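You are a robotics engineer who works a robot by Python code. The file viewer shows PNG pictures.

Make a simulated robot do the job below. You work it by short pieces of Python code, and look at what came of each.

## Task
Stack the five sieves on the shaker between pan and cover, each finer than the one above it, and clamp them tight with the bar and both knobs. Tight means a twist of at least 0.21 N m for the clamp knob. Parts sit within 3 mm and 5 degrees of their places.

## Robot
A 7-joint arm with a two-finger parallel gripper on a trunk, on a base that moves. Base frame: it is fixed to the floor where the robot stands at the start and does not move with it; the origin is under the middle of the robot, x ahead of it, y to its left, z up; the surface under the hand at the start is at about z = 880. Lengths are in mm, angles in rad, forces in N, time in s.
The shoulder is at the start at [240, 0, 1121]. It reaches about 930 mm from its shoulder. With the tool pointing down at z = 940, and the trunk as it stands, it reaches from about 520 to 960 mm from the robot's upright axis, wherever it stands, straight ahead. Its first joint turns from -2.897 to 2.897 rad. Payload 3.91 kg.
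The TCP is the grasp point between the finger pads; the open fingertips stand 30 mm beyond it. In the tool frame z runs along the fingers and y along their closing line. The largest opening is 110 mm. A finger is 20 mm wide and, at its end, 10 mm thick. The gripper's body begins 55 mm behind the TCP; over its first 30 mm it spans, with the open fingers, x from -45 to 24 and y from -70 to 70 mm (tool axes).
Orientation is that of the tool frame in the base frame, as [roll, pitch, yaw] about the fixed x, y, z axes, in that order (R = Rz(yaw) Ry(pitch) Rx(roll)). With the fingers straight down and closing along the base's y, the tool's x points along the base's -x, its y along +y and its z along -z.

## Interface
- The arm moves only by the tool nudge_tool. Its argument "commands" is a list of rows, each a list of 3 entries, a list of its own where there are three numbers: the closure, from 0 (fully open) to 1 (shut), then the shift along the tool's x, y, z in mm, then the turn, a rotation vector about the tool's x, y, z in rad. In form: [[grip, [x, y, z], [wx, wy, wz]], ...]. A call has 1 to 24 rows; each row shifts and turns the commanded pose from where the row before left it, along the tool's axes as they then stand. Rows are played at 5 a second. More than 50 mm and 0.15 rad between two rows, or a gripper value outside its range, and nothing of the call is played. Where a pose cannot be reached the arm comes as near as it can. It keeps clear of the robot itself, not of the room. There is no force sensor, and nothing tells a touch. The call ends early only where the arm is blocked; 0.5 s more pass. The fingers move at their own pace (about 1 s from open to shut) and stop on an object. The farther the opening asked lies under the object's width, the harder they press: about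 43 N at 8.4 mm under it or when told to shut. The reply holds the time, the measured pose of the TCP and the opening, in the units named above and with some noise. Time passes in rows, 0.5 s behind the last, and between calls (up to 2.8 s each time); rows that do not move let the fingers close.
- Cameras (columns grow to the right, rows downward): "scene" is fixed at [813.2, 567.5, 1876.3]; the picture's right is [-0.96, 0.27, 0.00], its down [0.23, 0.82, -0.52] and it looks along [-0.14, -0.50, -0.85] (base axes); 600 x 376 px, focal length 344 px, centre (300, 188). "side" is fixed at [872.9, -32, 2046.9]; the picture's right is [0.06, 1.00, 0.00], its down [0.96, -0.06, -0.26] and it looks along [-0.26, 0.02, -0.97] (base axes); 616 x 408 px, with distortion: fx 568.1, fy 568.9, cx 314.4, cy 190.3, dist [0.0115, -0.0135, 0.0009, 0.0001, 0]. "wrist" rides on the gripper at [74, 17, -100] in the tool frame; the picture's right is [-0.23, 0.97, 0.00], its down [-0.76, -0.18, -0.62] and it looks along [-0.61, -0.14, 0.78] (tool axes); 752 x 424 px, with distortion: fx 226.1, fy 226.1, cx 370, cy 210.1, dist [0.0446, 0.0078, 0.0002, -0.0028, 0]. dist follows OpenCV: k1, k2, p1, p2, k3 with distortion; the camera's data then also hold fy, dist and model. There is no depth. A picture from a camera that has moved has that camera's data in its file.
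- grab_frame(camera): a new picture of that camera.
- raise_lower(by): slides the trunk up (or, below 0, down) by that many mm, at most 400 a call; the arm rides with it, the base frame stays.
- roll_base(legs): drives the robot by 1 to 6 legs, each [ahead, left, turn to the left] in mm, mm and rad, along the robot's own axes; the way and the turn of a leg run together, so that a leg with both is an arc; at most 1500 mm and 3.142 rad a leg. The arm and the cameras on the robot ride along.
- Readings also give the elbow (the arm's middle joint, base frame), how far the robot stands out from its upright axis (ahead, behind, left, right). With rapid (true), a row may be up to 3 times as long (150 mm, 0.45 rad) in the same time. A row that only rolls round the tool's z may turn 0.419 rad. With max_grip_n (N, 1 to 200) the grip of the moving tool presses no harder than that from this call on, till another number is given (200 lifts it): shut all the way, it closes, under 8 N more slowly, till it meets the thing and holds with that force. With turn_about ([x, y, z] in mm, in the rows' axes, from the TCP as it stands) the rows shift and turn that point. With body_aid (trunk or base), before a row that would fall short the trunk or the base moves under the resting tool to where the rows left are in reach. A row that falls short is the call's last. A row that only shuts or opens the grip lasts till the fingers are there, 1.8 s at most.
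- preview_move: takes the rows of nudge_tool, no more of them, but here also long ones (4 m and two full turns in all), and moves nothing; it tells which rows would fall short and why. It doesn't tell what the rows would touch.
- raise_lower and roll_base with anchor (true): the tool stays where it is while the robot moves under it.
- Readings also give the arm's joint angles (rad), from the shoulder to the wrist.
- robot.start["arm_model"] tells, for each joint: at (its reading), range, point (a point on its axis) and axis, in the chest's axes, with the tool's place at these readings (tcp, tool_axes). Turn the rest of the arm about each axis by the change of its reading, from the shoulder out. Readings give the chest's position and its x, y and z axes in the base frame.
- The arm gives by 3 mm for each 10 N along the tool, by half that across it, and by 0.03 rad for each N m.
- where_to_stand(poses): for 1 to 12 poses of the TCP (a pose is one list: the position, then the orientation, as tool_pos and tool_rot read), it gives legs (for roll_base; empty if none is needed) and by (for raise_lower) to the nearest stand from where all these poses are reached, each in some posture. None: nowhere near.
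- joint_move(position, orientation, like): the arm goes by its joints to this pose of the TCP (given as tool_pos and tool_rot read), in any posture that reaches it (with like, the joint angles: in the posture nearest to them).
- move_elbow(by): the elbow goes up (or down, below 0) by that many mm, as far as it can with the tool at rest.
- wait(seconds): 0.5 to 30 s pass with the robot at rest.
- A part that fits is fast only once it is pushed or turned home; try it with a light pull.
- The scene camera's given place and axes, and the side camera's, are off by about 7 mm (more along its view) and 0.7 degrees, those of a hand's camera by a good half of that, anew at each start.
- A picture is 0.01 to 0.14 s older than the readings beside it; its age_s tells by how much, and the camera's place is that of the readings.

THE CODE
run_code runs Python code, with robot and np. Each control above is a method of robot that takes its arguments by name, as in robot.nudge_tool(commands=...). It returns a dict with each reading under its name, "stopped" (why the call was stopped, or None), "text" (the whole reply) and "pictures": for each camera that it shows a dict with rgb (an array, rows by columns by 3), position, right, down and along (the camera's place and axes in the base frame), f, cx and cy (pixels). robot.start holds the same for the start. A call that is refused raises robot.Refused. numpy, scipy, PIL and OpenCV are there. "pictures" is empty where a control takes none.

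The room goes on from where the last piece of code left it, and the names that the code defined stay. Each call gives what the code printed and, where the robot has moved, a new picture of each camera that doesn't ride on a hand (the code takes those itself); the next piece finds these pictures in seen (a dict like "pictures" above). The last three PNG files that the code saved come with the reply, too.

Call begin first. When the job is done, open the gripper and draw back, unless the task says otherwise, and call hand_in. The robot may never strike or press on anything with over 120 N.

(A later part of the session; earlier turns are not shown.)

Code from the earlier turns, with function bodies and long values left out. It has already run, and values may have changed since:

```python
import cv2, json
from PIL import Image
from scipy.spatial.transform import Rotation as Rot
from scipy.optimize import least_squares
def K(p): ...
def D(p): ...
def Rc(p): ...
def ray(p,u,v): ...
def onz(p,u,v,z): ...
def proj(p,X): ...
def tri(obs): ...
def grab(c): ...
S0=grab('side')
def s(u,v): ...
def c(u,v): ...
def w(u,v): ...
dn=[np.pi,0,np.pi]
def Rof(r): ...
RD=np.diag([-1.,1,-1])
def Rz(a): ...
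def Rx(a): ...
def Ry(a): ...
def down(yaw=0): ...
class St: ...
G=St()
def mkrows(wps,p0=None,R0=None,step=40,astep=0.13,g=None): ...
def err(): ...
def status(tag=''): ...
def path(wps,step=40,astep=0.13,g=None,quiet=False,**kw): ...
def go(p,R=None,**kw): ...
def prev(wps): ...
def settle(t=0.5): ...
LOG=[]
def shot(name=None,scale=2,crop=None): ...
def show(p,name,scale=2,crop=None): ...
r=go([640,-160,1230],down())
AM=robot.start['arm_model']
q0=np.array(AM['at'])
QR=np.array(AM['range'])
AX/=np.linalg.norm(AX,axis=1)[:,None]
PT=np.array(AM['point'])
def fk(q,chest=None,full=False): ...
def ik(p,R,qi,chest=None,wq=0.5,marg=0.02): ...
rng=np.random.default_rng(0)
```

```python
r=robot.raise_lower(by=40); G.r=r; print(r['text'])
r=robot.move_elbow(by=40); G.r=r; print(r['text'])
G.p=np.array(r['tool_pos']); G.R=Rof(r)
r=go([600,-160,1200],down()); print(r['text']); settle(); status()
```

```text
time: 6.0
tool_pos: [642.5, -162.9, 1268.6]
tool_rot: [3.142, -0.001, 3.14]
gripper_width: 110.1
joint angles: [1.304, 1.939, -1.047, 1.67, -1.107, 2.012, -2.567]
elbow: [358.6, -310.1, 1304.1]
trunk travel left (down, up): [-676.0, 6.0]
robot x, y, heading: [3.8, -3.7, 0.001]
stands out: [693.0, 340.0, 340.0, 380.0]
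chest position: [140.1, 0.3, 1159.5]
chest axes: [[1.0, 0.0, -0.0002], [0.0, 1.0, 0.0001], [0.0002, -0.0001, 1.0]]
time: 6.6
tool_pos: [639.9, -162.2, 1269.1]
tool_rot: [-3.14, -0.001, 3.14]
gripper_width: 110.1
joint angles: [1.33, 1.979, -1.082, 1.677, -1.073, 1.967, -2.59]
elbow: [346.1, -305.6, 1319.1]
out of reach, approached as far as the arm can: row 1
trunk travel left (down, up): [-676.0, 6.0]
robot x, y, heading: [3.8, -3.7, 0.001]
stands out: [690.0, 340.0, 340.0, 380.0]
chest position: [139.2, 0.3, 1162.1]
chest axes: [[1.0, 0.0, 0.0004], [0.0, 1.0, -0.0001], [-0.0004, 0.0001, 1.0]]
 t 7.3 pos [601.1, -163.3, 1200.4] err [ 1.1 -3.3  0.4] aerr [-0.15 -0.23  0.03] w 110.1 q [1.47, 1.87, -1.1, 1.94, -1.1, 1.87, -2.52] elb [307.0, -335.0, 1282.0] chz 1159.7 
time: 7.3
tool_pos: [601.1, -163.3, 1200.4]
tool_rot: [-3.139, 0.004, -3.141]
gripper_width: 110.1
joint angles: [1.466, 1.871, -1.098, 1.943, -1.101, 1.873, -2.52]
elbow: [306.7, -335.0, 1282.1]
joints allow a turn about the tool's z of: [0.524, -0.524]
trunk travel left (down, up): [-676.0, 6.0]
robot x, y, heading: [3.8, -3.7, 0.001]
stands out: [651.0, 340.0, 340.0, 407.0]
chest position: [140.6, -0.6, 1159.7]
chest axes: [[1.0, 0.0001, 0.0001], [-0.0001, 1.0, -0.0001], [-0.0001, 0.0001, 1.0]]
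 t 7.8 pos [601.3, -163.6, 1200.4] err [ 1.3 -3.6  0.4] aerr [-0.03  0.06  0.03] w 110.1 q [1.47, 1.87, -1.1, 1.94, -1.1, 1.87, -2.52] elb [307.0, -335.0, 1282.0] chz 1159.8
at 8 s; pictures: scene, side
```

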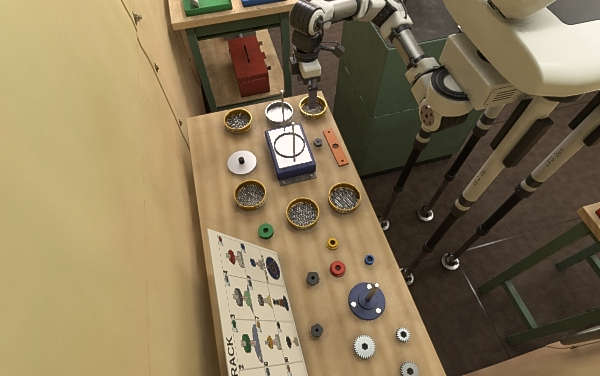

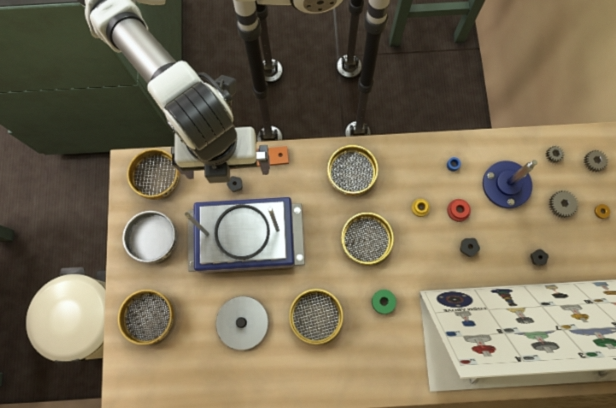

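```python
def fke():
    p,R=fk(G.r['joint angles']); return p-np.array(G.r['tool_pos'])
P0=G.p.copy()
ims=[]
for d in [[0,0,0],[0,0,0],[0,5,0],[0,0,0],[0,-5,0],[0,0,0],[5,0,0],[0,0,0],[0,0,5],[0,0,0],[0,40,0],[0,0,0],[0,-40,0],[0,0,0]]:
    go(P0+d,quiet=True); e1=err()[0]; settle(); p=shot(); 
    g=cv2.cvtColor(p['rgb'],cv2.COLOR_RGB2GRAY).astype(np.float32)[10:130,290:450]; ims.append(g)
    sh=cv2.phaseCorrelate(ims[0].copy(),g.copy(),cv2.createHanningWindow(g.shape[::-1],cv2.CV_32F))[0]
    print(d,e1,*err(),'fk',fke(),'ch',G.r['chest position'],'px',np.array(sh), 'cam',(p['position']-p['tp'])@p['tR'])
```

```text
[0, 0, 0] [ 1.3 -3.7  0.5] [ 1.3 -3.7  0.6] [-0.03  0.06  0.03] fk [ 0.4  -0.08 -0.95] ch [140.7, -0.7, 1159.8] px [0. 0.] cam [ 75.29  16.99 -99.83]
[0, 0, 0] [ 1.3 -3.7  0.6] [ 1.3 -3.7  0.6] [-0.03  0.06  0.03] fk [ 0.4  -0.08 -0.95] ch [140.7, -0.7, 1159.8] px [-0.03 -0.01] cam [ 75.29  16.99 -99.83]
[0, 5, 0] [ 0.9 -2.1  0.6] [ 0.9 -2.4  0.6] [-0.03  0.06  0.03] fk [-0.18 -0.9  -1.02] ch [140.7, -0.7, 1159.8] px [-3.54  1.16] cam [ 76.09  17.39 -98.93]
[0, 0, 0] [ 1.1 -2.   0.3] [ 1.1 -1.9  0.3] [-0.03  0.06  0.03] fk [ 0.5  -0.37 -0.29] ch [140.7, -0.7, 1159.8] px [-0.71  0.13] cam [ 76.59  17.59 -99.03]
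[0, -5, 0] [ 2.9 -2.8  0.6] [ 1.7 -2.3 -0.2] [-0.03  0.06  0.03] fk [ 0.48 -0.47  0.25] ch [140.7, -0.7, 1159.8] px [ 2.82 -1.05] cam [ 75.79  16.59 -99.73]
[0, 0, 0] [ 2.5 -1.2 -0.2] [ 2.6 -1.3 -0.2] [-0.03  0.06  0.03] fk [ 0.39 -0.81  0.28] ch [140.7, -0.7, 1159.8] px [-1.11 -0.92] cam [ 75.29  16.39 -99.73]
[5, 0, 0] [ 1.6 -0.9  1.5] [ 1.3 -0.7  1.6] [-0.03  0.06  0.03] fk [ 1.06 -1.24 -1.17] ch [140.7, -0.7, 1159.8] px [-2.05 -4.07] cam [ 74.49  15.39 -98.83]
[0, 0, 0] [ 2.5 -1.4 -0.2] [ 2.8 -1.4 -0.2] [-0.03  0.06  0.03] fk [ 0.52 -0.07 -0.12] ch [140.7, -0.7, 1159.8] px [-1.45 -1.02] cam [  76.69   17.69 -100.53]
[0, 0, 5] [ 2.8 -0.4  0.4] [ 2.8 -0.3  0.2] [-0.03  0.06  0.03] fk [-0.11 -1.44  0.13] ch [140.7, -0.7, 1159.8] px [-1.58 -1.15] cam [ 76.29  15.19 -99.83]
[0, 0, 0] [ 2.1 -1.   0.9] [ 2.1 -1.1  1.2] [-0.03  0.06  0.03] fk [-0.33  0.28 -0.94] ch [140.7, -0.7, 1159.8] px [-1.51  0.08] cam [  76.49   17.59 -100.33]
[0, 40, 0] [ 2.4  0.2 -1.4] [ 2.7 -0.3 -1.1] [-0.03  0.06  0.03] fk [-0.1  -0.85  0.18] ch [140.6, -0.8, 1159.8] px [-28.56   6.69] cam [ 76.39  16.59 -99.53]
[0, 0, 0] [ 1.2 -3.   0.4] [ 1.  -3.1  0.6] [-0.09 -0.06  0.03] fk [-1.68  0.82  0.46] ch [138.8, 0.8, 1161.2] px [ 0.06 -0.01] cam [  75.09   16.89 -100.1 ]
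[0, -40, 0] [ 2.1 -3.6 -0.9] [ 2.1 -3.3 -1. ] [-0.09 -0.06  0.03] fk [1.59 0.54 0.21] ch [141.2, 0.4, 1160.9] px [26.42 -8.06] cam [  73.19   16.58 -100.5 ]
[0, 0, 0] [-0.5 -2.3  1.5] [-0.5 -2.7  1.4] [-0.09 -0.    0.03] fk [ 1.36 -0.05  0.14] ch [141.1, 0.2, 1160.9] px [0.27 0.74] cam [ 75.19  16.89 -99.83]
at 22 s; pictures: scene, side
```

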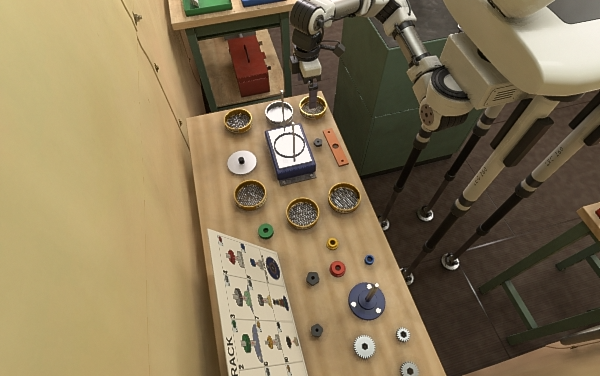

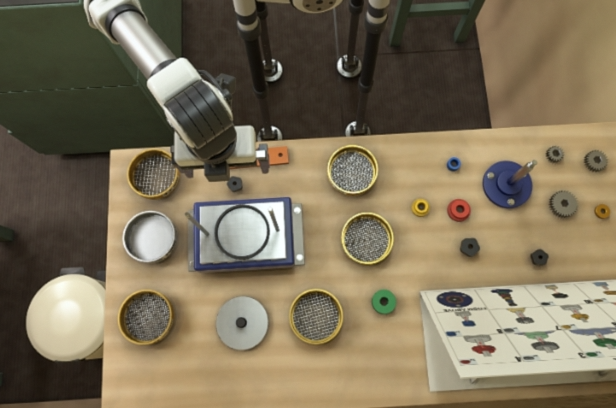

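```python
for p in LOG:
    f,Rf=fk(p['r']['joint angles'],[140,0,1160.5])
    print(p['position']-p['cp'], (p['position']-f)@Rf, np.degrees(Rot.from_matrix(Rc(p)@Rc(LOG[1]).T).as_rotvec()), p['r']['joint angles'])
print(np.round(LOG[-1]['tR'].T@Rc(LOG[-1]),4))
```

```text
[-73.3  14.   99.4] [ 74.61  16.91 -59.64] [0.04 0.03 0.05] [1.304, 1.941, -1.049, 1.672, -1.105, 2.011, -2.567]
[-73.9  13.3 100.5] [  74.82   16.35 -100.22] [-0.  0. -0.] [1.466, 1.871, -1.098, 1.939, -1.101, 1.874, -2.522]
[-73.9  13.3 100.5] [  74.82   16.35 -100.22] [0.01 0.   0.  ] [1.466, 1.871, -1.098, 1.939, -1.101, 1.874, -2.522]
[-75.1  15.   99.6] [ 75.17  17.53 -99.3 ] [0.04 0.04 0.03] [1.461, 1.874, -1.096, 1.948, -1.094, 1.871, -2.506]
[-75.4  15.7  99.4] [ 76.11  17.37 -98.83] [ 0.06 -0.06  0.16] [1.464, 1.871, -1.096, 1.941, -1.1, 1.874, -2.519]
[-74.   14.3  99.6] [ 75.44  16.18 -98.91] [ 0.07  0.04 -0.02] [1.468, 1.868, -1.098, 1.932, -1.107, 1.88, -2.532]
[-72.6  15.1  99.6] [ 74.89  16.63 -98.81] [ 0.02 -0.02  0.06] [1.459, 1.871, -1.098, 1.936, -1.101, 1.876, -2.519]
[-73.1  14.7 100.5] [ 74.51  15.86 -99.57] [-0.05  0.01  0.02] [1.449, 1.873, -1.103, 1.925, -1.107, 1.874, -2.52]
[-73.8  16.3 100.4] [ 76.44  17.38 -99.96] [ 0.05 -0.08  0.01] [1.457, 1.869, -1.098, 1.936, -1.101, 1.876, -2.517]
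[-73.4  14.9 100.1] [ 75.4   16.12 -99.03] [ 0.07 -0.07  0.1 ] [1.456, 1.876, -1.089, 1.927, -1.094, 1.885, -2.519]
[-74.3  16.5 101.6] [  75.33   16.67 -100.66] [ 0.04 -0.    0.07] [1.459, 1.869, -1.094, 1.941, -1.1, 1.878, -2.513]
[-73.6  16.3  98.5] [ 75.58  16.7  -98.73] [ 0.07  0.07 -0.05] [1.401, 1.892, -1.091, 1.984, -1.066, 1.848, -2.407]
[-74.2  13.9 100.6] [  74.59   16.86 -100.35] [-0.11  0.01  0.07] [1.464, 1.866, -1.094, 1.941, -1.105, 1.88, -2.52]
[-71.2  13.4  99.4] [  73.62   16.56 -100.65] [-0.09 -0.    0.01] [1.529, 1.892, -1.141, 1.881, -1.117, 1.854, -2.653]
[-75.7  14.3 101.2] [  75.41   17.22 -100.1 ] [0.1  0.09 0.07] [1.491, 1.915, -1.121, 1.941, -1.072, 1.833, -2.545]
[[-0.23 -0.76 -0.61]
 [ 0.97 -0.18 -0.14]
 [-0.   -0.62  0.78]]
at 22 s; pictures: none, as the robot has not moved
```

```python
def mosaic(ps,name,cols=2,scale=1.0,crop=(0,0,752,300)):
    ims=[(p['rgb'] if isinstance(p,dict) else p)[crop[1]:crop[3],crop[0]:crop[2]] for p in ps]
    while len(ims)%cols: ims.append(np.zeros_like(ims[0]))
    M=np.vstack([np.hstack(ims[i:i+cols]) for i in range(0,len(ims),cols)])
    show(np.ascontiguousarray(M),name,scale)
G.p=G.p+np.array([1.7,-2,0.3])
n0=len(LOG); CAL=[]
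C=np.array([654,-162,0.])
for yaw in [0,-30,-60,-90,-120,-150,-180,-210,-240,-270]:
    R=down(yaw); P=C+R[:,0]*70+[0,0,1190]
    t=prev([(P,R)])
    if 'every row' not in t: print(yaw,t); continue
    go(P,R); settle(); CAL.append(shot())
mosaic(CAL,'a')
```

```text
t 22.9 pos [580.0, -161.3, 1191.3] err [-4.   0.7  1.3] aerr [ 0.09 -0.17  0.03] w 110.1 q [1.54, 1.9, -1.11, 2.01, -1.06, 1.81, -2.53] elb [280.0, -333.0, 1292.0] chz 1160.5 
 t 24.7 pos [593.3, -126.6, 1191.3] err [-0.08  0.4   1.3 ] aerr [0.21 0.07 0.17] w 110.1 q [1.49, 1.97, -1.15, 2.02, -1.01, 1.74, -1.95] elb [299.0, -325.0, 1315.0] chz 1160.6 
 t 26.7 pos [618.3, -98.3, 1190.6] err [-0.7   3.08  0.6 ] aerr [0.26 0.11 0.15] w 110.1 q [1.38, 2.0, -1.18, 1.97, -1.02, 1.73, -1.37] elb [336.0, -311.0, 1320.0] chz 1159.3 
 t 28.7 pos [652.6, -89.2, 1190.3] err [-1.4  2.8  0.3] aerr [ 0.11 -0.09 -0.1 ] w 110.1 q [1.27, 1.99, -1.23, 1.87, -1.06, 1.74, -0.84] elb [371.0, -299.0, 1316.0] chz 1161.4 
 t 30.6 pos [689.4, -99.5, 1190.0] err [0.4  1.88 0.  ] aerr [ 0.24 -0.04 -0.13] w 110.1 q [1.2, 2.01, -1.31, 1.74, -1.09, 1.72, -0.4] elb [390.0, -291.0, 1323.0] chz 1162.8 
 t 32.4 pos [714.4, -124.7, 1190.9] err [-0.22  2.3   0.9 ] aerr [0.26 0.08 0.31] w 110.1 q [1.17, 2.01, -1.36, 1.64, -1.1, 1.73, 0.02] elb [396.0, -280.0, 1317.0] chz 1160.8 
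 t 34.3 pos [722.0, -160.0, 1190.5] err [-2.   2.   0.5] aerr [ 0.03 -0.   -0.17] w 110.1 q [1.19, 2.01, -1.38, 1.56, -1.12, 1.74, 0.46] elb [393.0, -287.0, 1316.0] chz 1160.3 
 t 36.2 pos [714.2, -196.4, 1189.9] err [-0.42  0.6  -0.1 ] aerr [ 0.31 -0.11  0.21] w 110.1 q [1.25, 2.0, -1.38, 1.55, -1.14, 1.74, 0.9] elb [375.0, -296.0, 1317.0] chz 1162.1 
 t 38.2 pos [690.2, -221.5, 1189.4] err [ 1.2   1.12 -0.6 ] aerr [ 0.06 -0.33  0.13] w 110.1 q [1.35, 2.0, -1.37, 1.6, -1.13, 1.74, 1.38] elb [343.0, -308.0, 1319.0] chz 1161.7 
 t 40.1 pos [653.7, -231.1, 1189.1] err [-0.3  0.9 -0.9] aerr [-0.   -0.32 -0.07] w 110.1 q [1.45, 1.96, -1.29, 1.7, -1.14, 1.78, 1.93] elb [313.0, -324.0, 1307.0] chz 1159.9
at 41 s; pictures: scene, side, a.png
```

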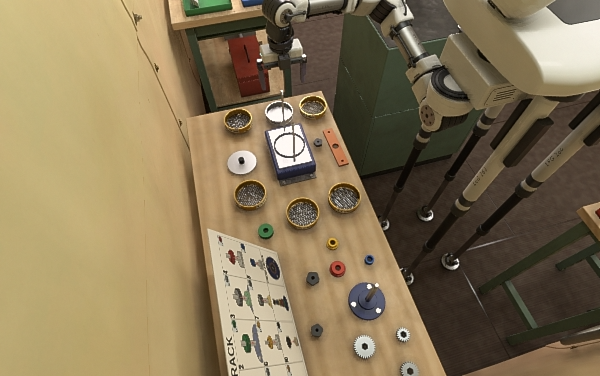

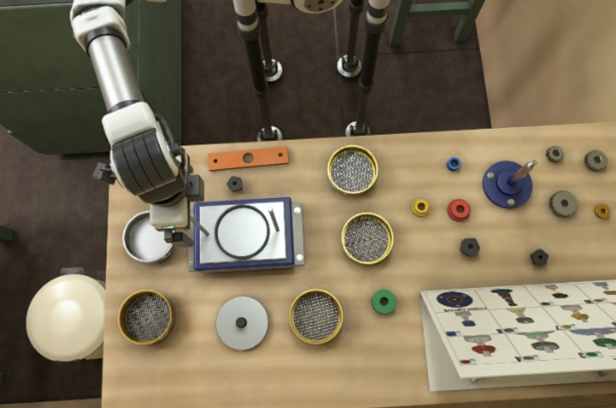

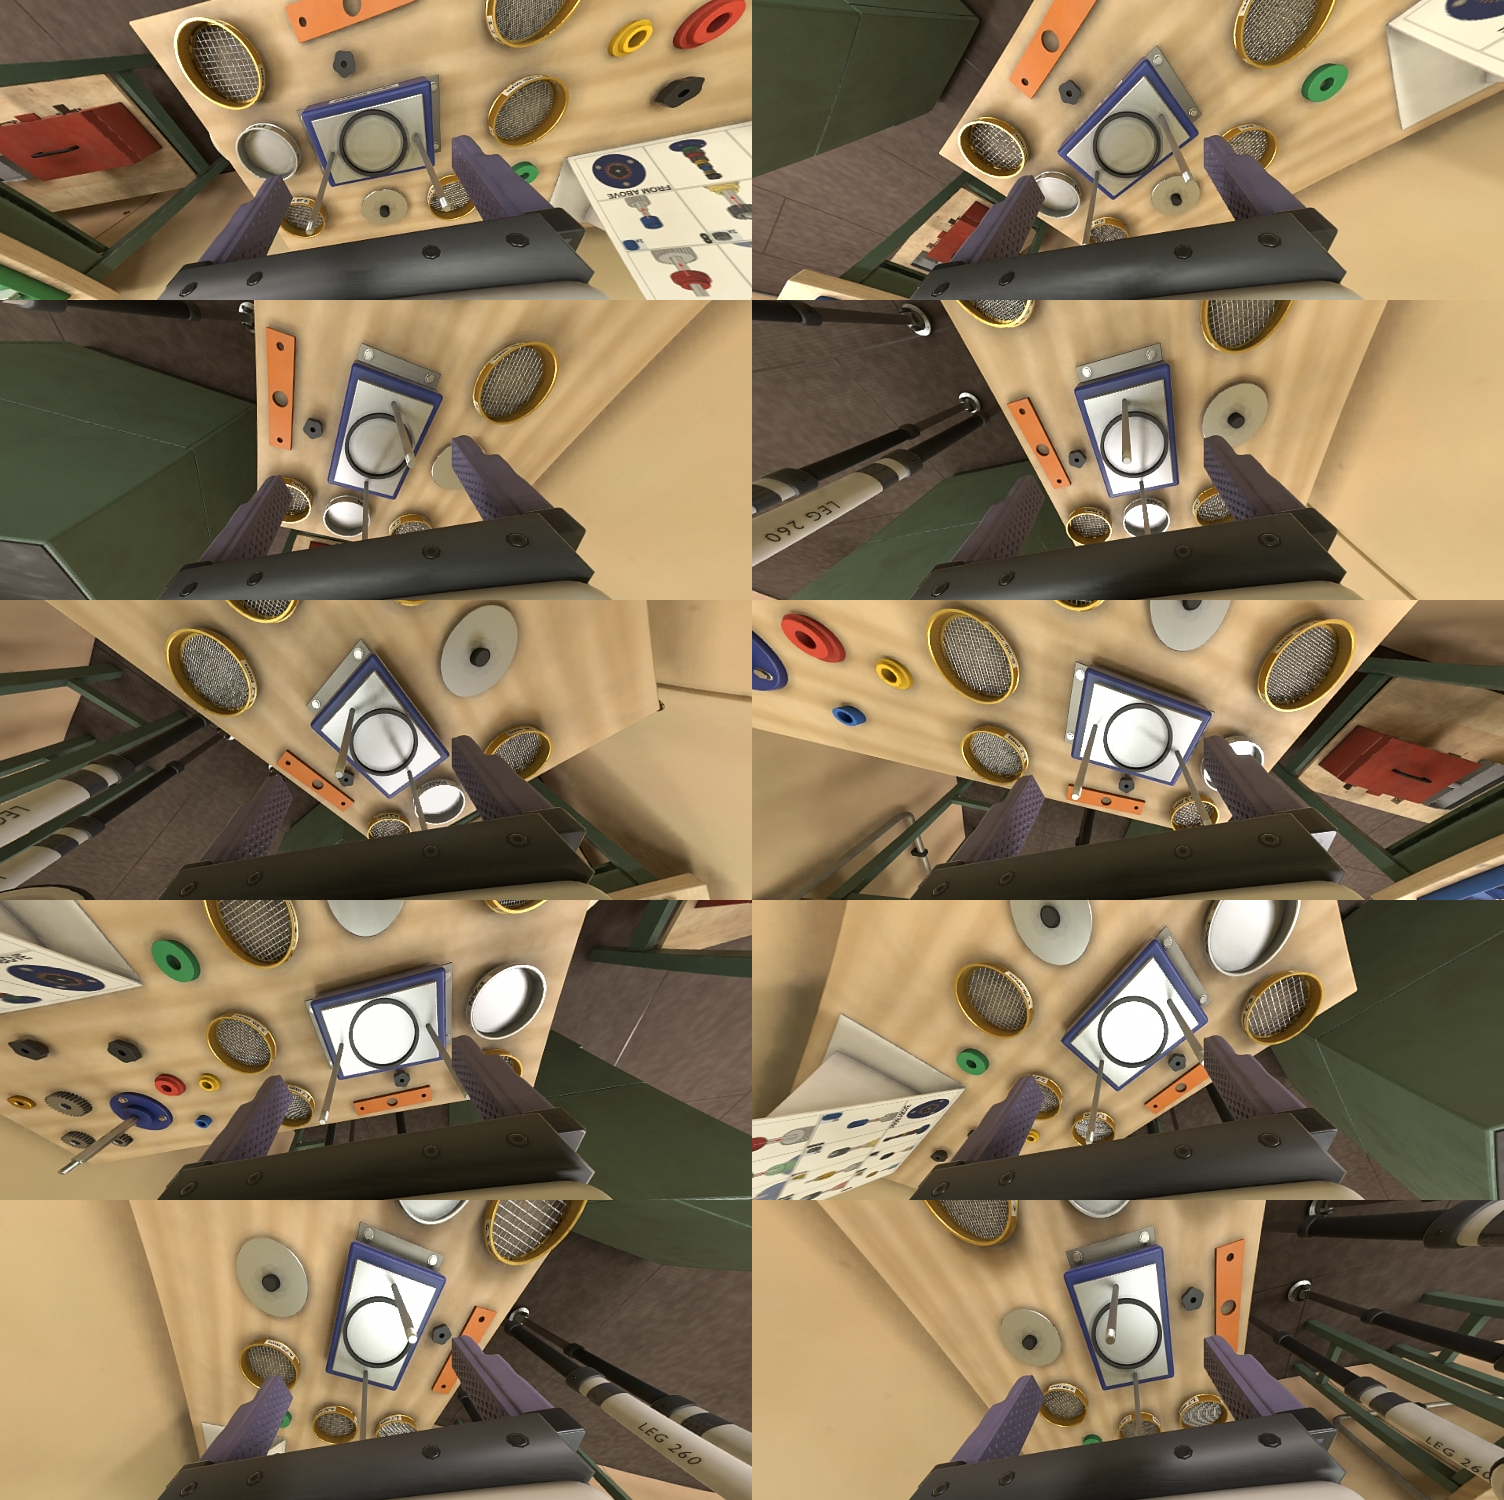

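```python
OBJ={'A':[507,-356],'B':[524,64],'C':[673,83],'D':[822,-31],'E':[803,-362],'pan':[645,-356]}
path([([654,-162,1200],down(-135)),([600,-100,1200],down(0))],quiet=True)
def look(target,yaw,tilt,dist,off=0):
    # camera optical axis (raised by off degrees toward image top) through target
    R=down(yaw)@Ry(tilt)
    cam=np.array([75.,17,-100]); 
    a=np.array([-0.6065,-0.1406,0.7825]); dwn=np.array([-0.762,-0.178,-0.6226])
    d=a*np.cos(np.radians(off))-dwn*np.sin(np.radians(off))
    P=np.array(target,float)-R@(cam+d*dist)
    return P,R
def lowest(P,R):
    pts=np.array([[x,y,30] for x in(-10,10) for y in(-65,65)]+[[x,y,-55] for x in(-45,24) for y in(-70,70)]+[[90,17,-95]])
    return (pts@R.T+P)[:,2].min()
V={}
P,R=look([673-50,83,895],0,0,200,0); print(P,lowest(P,R))
P=np.array([600,80,975.])
path([([600,80,1200],down()),(P,down())]); settle(); p=shot('a'); CAL.append(p)
```

```text
[576.7   94.12 951.5 ] 921.5
 t 51.4 pos [602.5, 82.0, 973.7] err [ 2.5  2.  -1.3] aerr [-0.03 -0.17  0.49] w 110.1 q [0.91, 1.79, -1.62, 2.26, -1.44, 1.39, -1.82] elb [485.0, -259.0, 1239.0] chz 1161.2
at 52 s; pictures: scene, side, a.png
```

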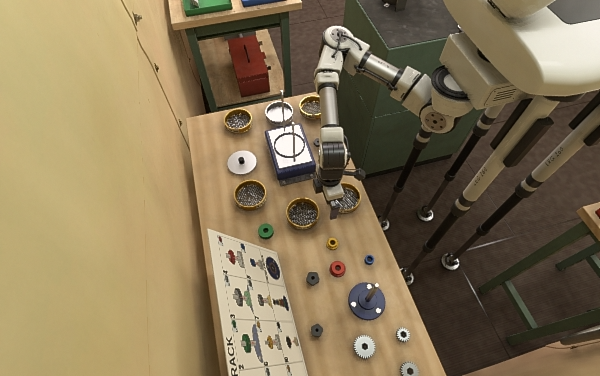

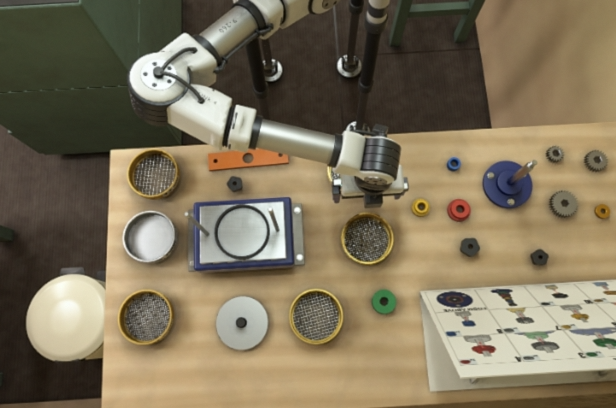

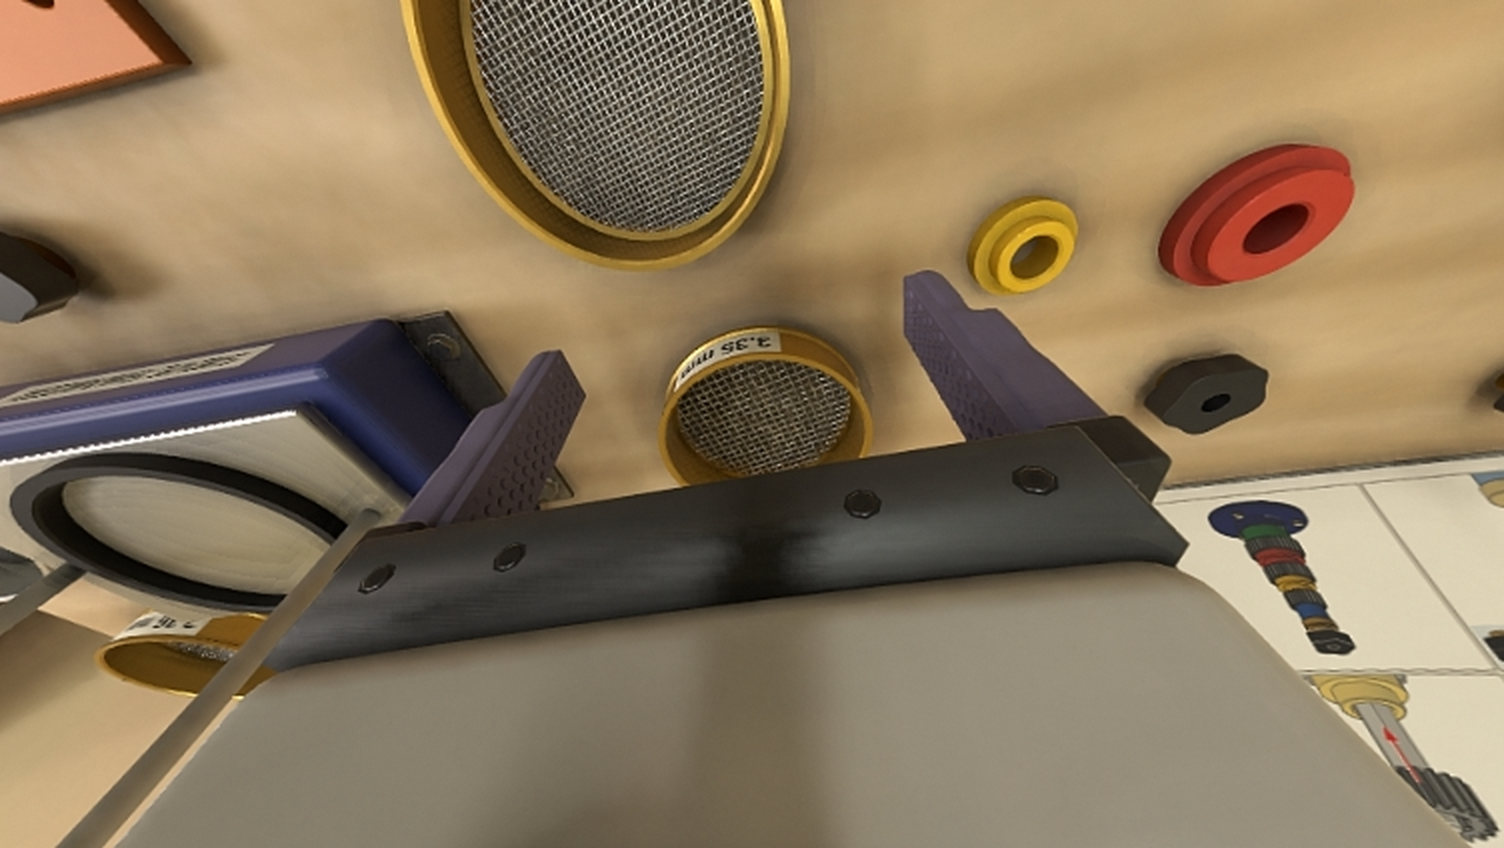

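```python
RODS=[np.array([654,-92,1126.]),np.array([654,-232,1126.])]
def segd(P,a,b):
    t=np.clip((P-a)@(b-a)/((b-a)@(b-a)),0,1); return np.linalg.norm(P-a-t*(b-a))
def clear(q=None):
    q=G.r['joint angles'] if q is None else q
    p,R,pts=fk(q,full=True)
    return [round(min(segd(r-[0,0,dz],pts[3],pts[5]) for dz in(0,30,60))) for r in RODS]
_st=status
def status(tag=''):
    e,a=err(); r=G.r
    print(tag,'t',r['time'],'pos',r['tool_pos'],'err',e,'aerr',a,'w',r['gripper_width'],'q',np.round(r['joint angles'],2).tolist(),'elb',np.round(r['elbow']).astype(int).tolist(),'clr',clear(), r['stopped'] or '')
def elbow(by):
    r=robot.move_elbow(by=by); G.r=r; status('elbow')
status()
elbow(80)
V['C']=[LOG[-1]]
# B from the left-front: camera on +y side looking to -y, and from behind
path([([600,80,1000],down(0)),([560,110,990],down(-60))]); settle(); p1=shot()
go([570,100,985],down(-130)); settle(); p2=shot()
go([590,50,985],down(-180)); settle(); p3=shot()
go([560,30,985],down(-215)); settle(); p4=shot()
CAL+=[p1,p2,p3,p4]
mosaic([p1,p2,p3,p4],'a')
```

```text
t 51.9 pos [601.8, 80.9, 974.4] err [ 1.8  0.9 -0.6] aerr [ 0.09 -0.17  0.49] w 110.1 q [0.91, 1.79, -1.62, 2.26, -1.44, 1.39, -1.82] elb [485, -259, 1239] clr [132, 182] 
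elbow t 52.8 pos [601.9, 80.9, 974.8] err [ 1.9  0.9 -0.2] aerr [-0.03 -0.29  0.49] w 110.1 q [0.88, 2.01, -1.74, 2.26, -1.32, 1.17, -1.86] elb [474, -231, 1308] clr [152, 223] 
 t 55.2 pos [558.1, 109.1, 990.0] err [-1.9 -0.9  0. ] aerr [-0.1   0.05  0.26] w 110.1 q [0.86, 1.91, -1.6, 2.36, -1.35, 1.31, -0.63] elb [491, -235, 1280] clr [172, 214] 
 t 58.2 pos [569.1, 100.4, 984.1] err [-0.9  0.4 -0.9] aerr [ 0.   -0.27  0.36] w 110.1 q [0.88, 1.87, -1.61, 2.35, -1.38, 1.34, 0.56] elb [486, -244, 1266] clr [160, 203] 
 t 60.5 pos [587.8, 51.8, 984.8] err [-2.2  1.8 -0.2] aerr [ 0.02 -0.17  0.29] w 110.1 q [1.02, 1.86, -1.61, 2.32, -1.39, 1.34, 1.27] elb [452, -274, 1263] clr [143, 203] 
 t 62.3 pos [560.3, 30.6, 985.8] err [0.3 0.6 0.8] aerr [-0.07 -0.37  0.45] w 110.1 q [1.12, 1.89, -1.6, 2.42, -1.38, 1.32, 1.87] elb [421, -293, 1270] clr [158, 220]
at 63 s; pictures: scene, side, a.png
```

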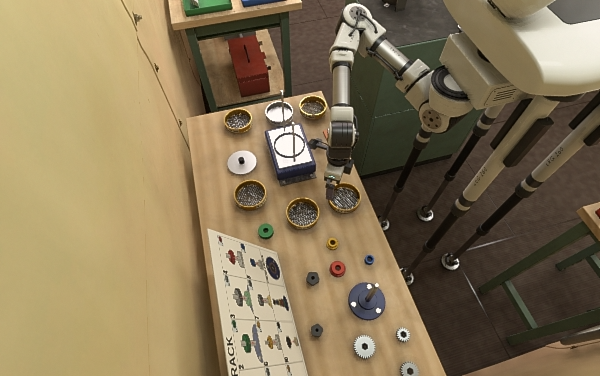

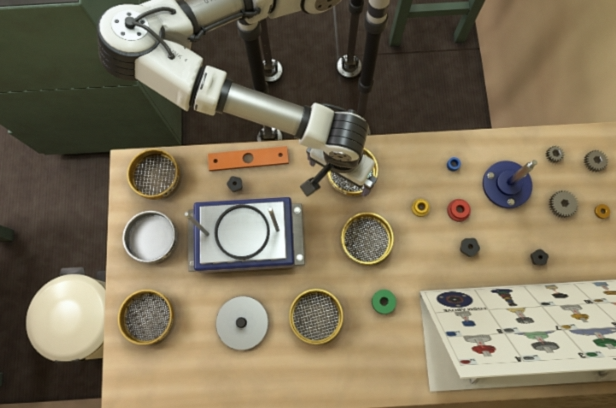

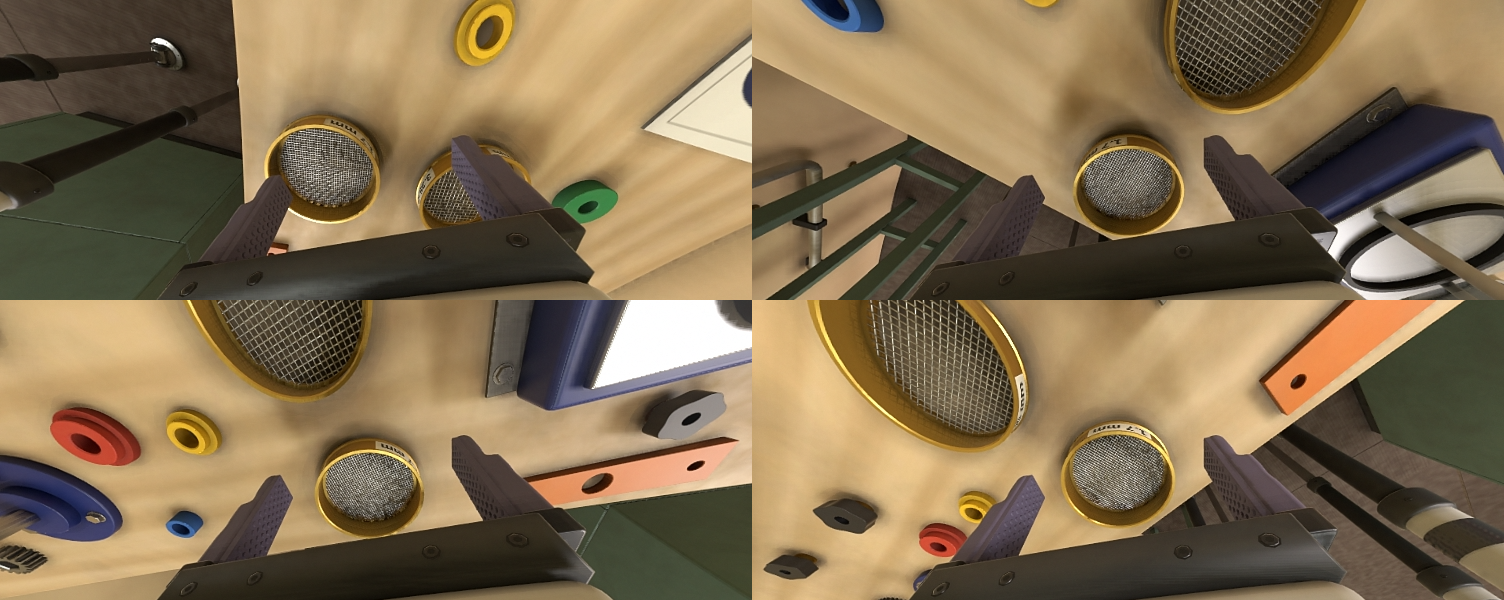

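```python
def boxd(P,lo,hi): return np.linalg.norm(np.maximum(0,np.maximum(np.array(lo)-P,P-np.array(hi))),axis=-1)
def handclear(p,R,w=110):
    pts=np.array([r-[0,0,dz] for r in RODS for dz in range(0,190,6)])
    L=(pts-p)@R; La=L.copy(); La[:,1]=abs(La[:,1])
    d={'fing':boxd(La,[-12,w/2,-55],[12,w/2+20,30]).min(),'body':boxd(L,[-47,-75,-125],[26,75,-55]).min(),
       'cam':(np.linalg.norm(L-[85,20,-113],axis=1)-25).min(),'stalk':min(segd(l,np.array([30,7,-135.]),np.array([85,20,-125.])) for l in L)-10,
       'wrist':min(segd(l,np.array([0,0,-150.]),np.array([0,0,-205.])) for l in L)-55}
    k=min(d,key=d.get); return round(d[k]-4,1),k
def chk(wps,w=110):
    _,poses=mkrows(wps,step=10,astep=0.08); return min(handclear(p,R,w) for p,R in poses)
def safe(wps,w=110,mn=12,**kw):
    c=chk(wps,w)
    if c[0]<mn: raise RuntimeError('clearance %s'%(c,))
    t=prev(wps)
    if 'every row' not in t: raise RuntimeError(t)
    r=path(wps,**kw); return r
print(handclear(G.p,G.R))
show(np.rot90(p4['rgb'][100:240,290:440],2).copy(),'b',5)
safe([([570,60,1020],down(-180)),([600,80,1050],down(-30))])
safe([([750,30,1080],down(-30))]); elbow(100)
safe([([770,0,1020],down(-30))]); settle(); p1=shot()
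safe([([790,-20,1190],down(-30)),([800,-150,1190],down(0))]); settle(); p2=shot()
safe([([790,-170,1060],down(0))]); settle(); p3=shot()
CAL+=[p1,p2,p3]
mosaic([p1,p2,p3],'a')
```

```text
(np.float64(38.2), 'cam')
 t 68.8 pos [599.0, 81.5, 1049.4] err [-1.   1.5 -0.6] aerr [-0.1   0.12  0.46] w 110.1 q [0.9, 1.64, -1.34, 2.23, -1.37, 1.71, -1.27] elb [492, -255, 1198] clr [147, 168] 
 t 70.3 pos [748.1, 33.8, 1080.7] err [-1.9  3.8  0.7] aerr [-0.04  0.22  0.4 ] w 110.1 q [0.81, 1.73, -1.39, 1.71, -1.38, 1.72, -1.69] elb [508, -232, 1224] clr [130, 155] 
elbow t 71.6 pos [747.7, 33.5, 1080.4] err [-2.3  3.5  0.4] aerr [-0.05  0.1   0.4 ] w 110.1 q [0.82, 2.06, -1.68, 1.72, -1.1, 1.4, -1.79] elb [482, -211, 1328] clr [178, 229] 
 t 72.3 pos [768.4, 3.0, 1019.6] err [-1.6  3.  -0.4] aerr [-0.04  0.22  0.4 ] w 110.1 q [0.83, 1.87, -1.69, 1.68, -1.28, 1.43, -1.82] elb [496, -234, 1261] clr [115, 162] 
 t 75.3 pos [799.3, -149.1, 1187.9] err [-0.7  0.9 -2.1] aerr [0.44 0.   0.32] w 110.1 q [0.94, 1.93, -1.41, 1.26, -1.26, 1.82, -2.76] elb [463, -249, 1293] clr [243, 215] 
 t 76.9 pos [790.1, -171.9, 1057.1] err [ 0.1 -1.9 -2.9] aerr [ 0.21 -0.   -0.03] w 110.1 q [1.04, 1.76, -1.52, 1.45, -1.39, 1.64, -2.72] elb [450, -288, 1231] clr [174, 123]
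at 77 s; pictures: scene, side, b.png, a.png
```

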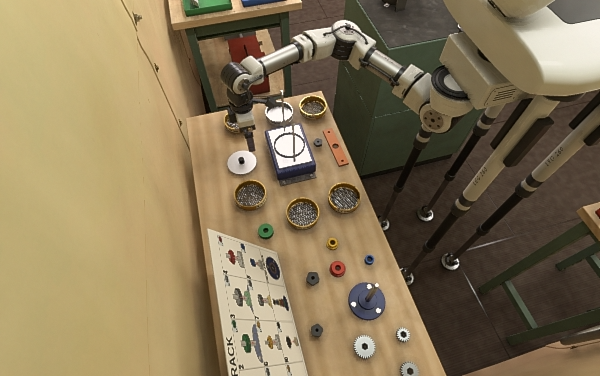

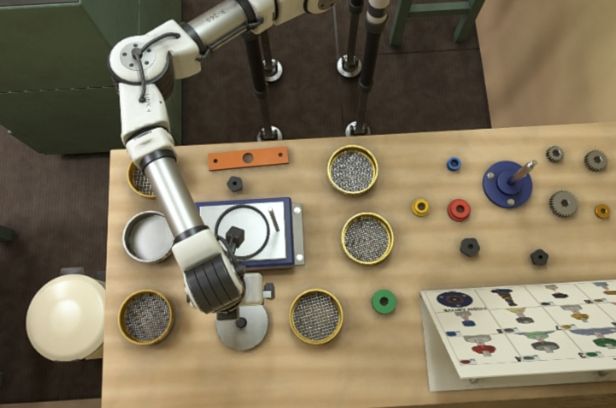

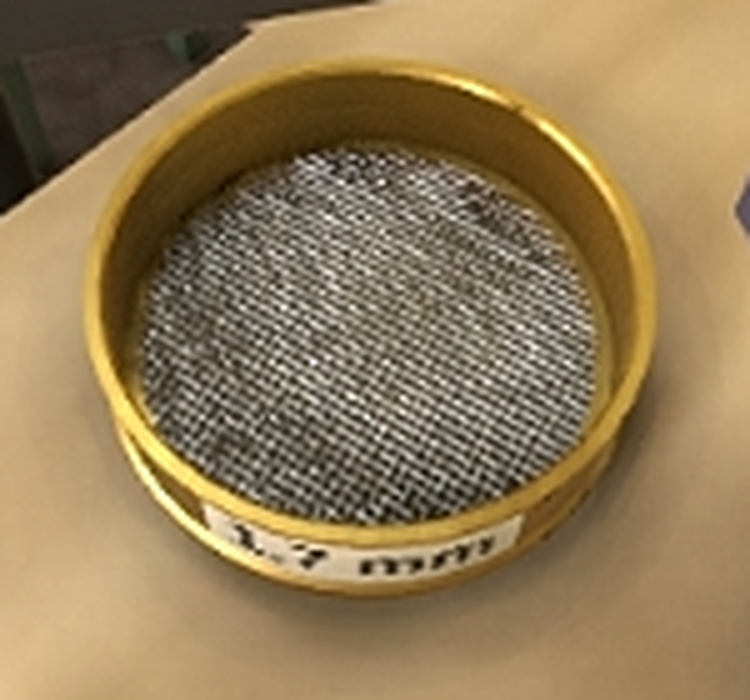

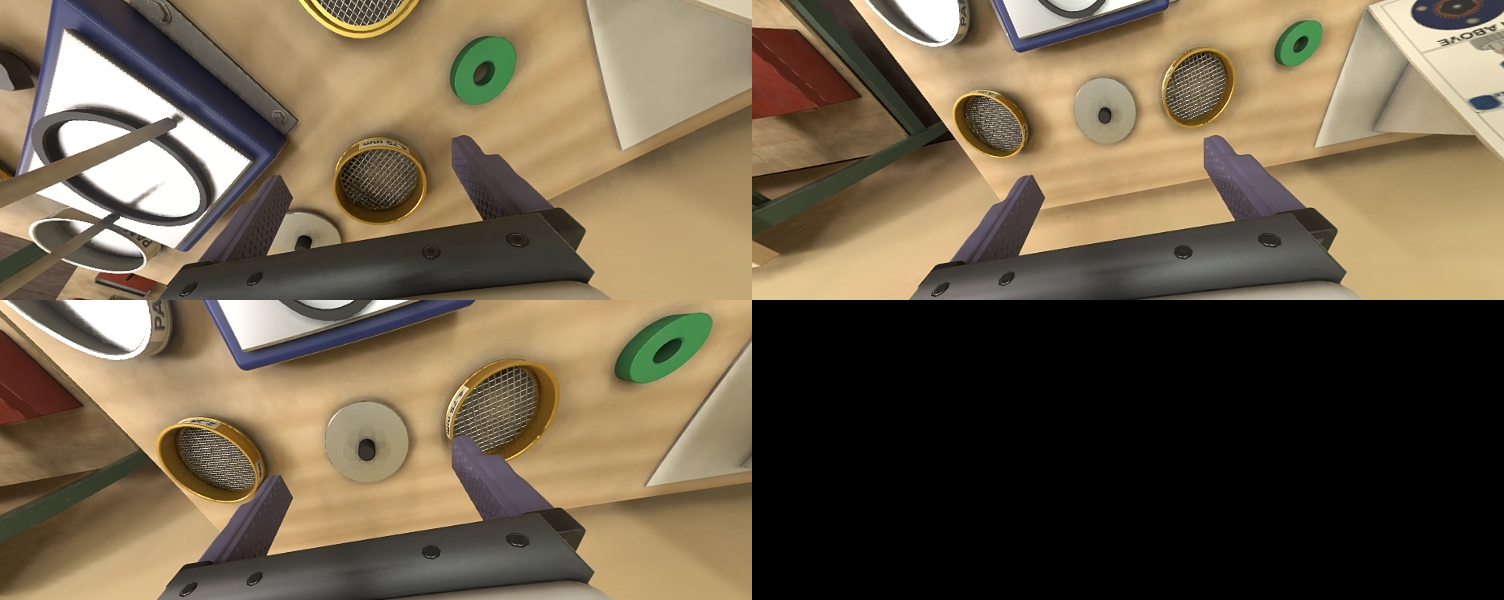

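```python
pD=p1
safe([([800,-330,1060],down(-10)),([760,-370,985],down(-10))]); settle(); p1=shot()
safe([([770,-370,975],down(-10)@Ry(-25))]); settle(); p2=shot()
safe([([700,-390,1010],down(-10)),([620,-380,985],down(-10))]); settle(); p3=shot()
safe([([560,-385,985],down(-130))]); settle(); p4=shot()
safe([([560,-385,975],down(-150)@Ry(-20))]); settle(); p5=shot()
safe([([560,-385,1020],down(-200))]); settle(); p6=shot()
CAL+=[p1,p2,p3,p4,p5,p6]
mosaic([p1,p2,p3,p4,p5,p6],'a')
mosaic([np.rot90(p['rgb'][90:250,280:460],2) for p in [pD,p1,p2,p3,p4,p5]],'b',cols=3,scale=3,crop=(0,0,180,160))
```

```text
t 79.4 pos [761.9, -368.2, 986.7] err [1.9 1.8 1.7] aerr [-0.01  0.12  0.4 ] w 110.1 q [1.2, 1.65, -1.61, 1.17, -1.48, 1.57, -3.0] elb [406, -323, 1189] clr [266, 135] 
 t 81.1 pos [772.4, -366.0, 974.7] err [ 2.4  4.  -0.3] aerr [ 0.15 -0.24  0.43] w 110.1 q [1.43, 1.56, -1.57, 1.52, -1.7, 1.15, -2.85] elb [324, -352, 1160] clr [262, 124] 
 t 83.5 pos [620.6, -378.1, 984.2] err [ 0.6  1.9 -0.8] aerr [-0.09 -0.33  0.23] w 110.1 q [1.62, 1.68, -1.6, 1.67, -1.47, 1.52, -2.92] elb [257, -357, 1198] clr [293, 161] 
 t 87.7 pos [561.3, -383.8, 984.0] err [ 1.3  1.2 -1. ] aerr [ 0.13 -0.38  0.13] w 110.1 q [1.78, 1.77, -1.66, 1.81, -1.39, 1.43, -0.87] elb [202, -354, 1230] clr [312, 188] 
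 t 89.4 pos [562.0, -384.1, 974.5] err [ 2.   0.9 -0.5] aerr [-0.12 -0.4   0.25] w 110.1 q [1.58, 1.88, -1.82, 1.75, -1.45, 1.59, -0.42] elb [274, -348, 1262] clr [261, 127] 
 t 91.9 pos [561.3, -381.6, 1018.4] err [ 1.3  3.4 -1.6] aerr [-0.03 -0.35  0.58] w 110.1 q [1.78, 1.89, -1.67, 1.8, -1.28, 1.4, 0.32] elb [206, -344, 1271] clr [318, 200]
at 92 s; pictures: scene, side, a.png, b.png
```

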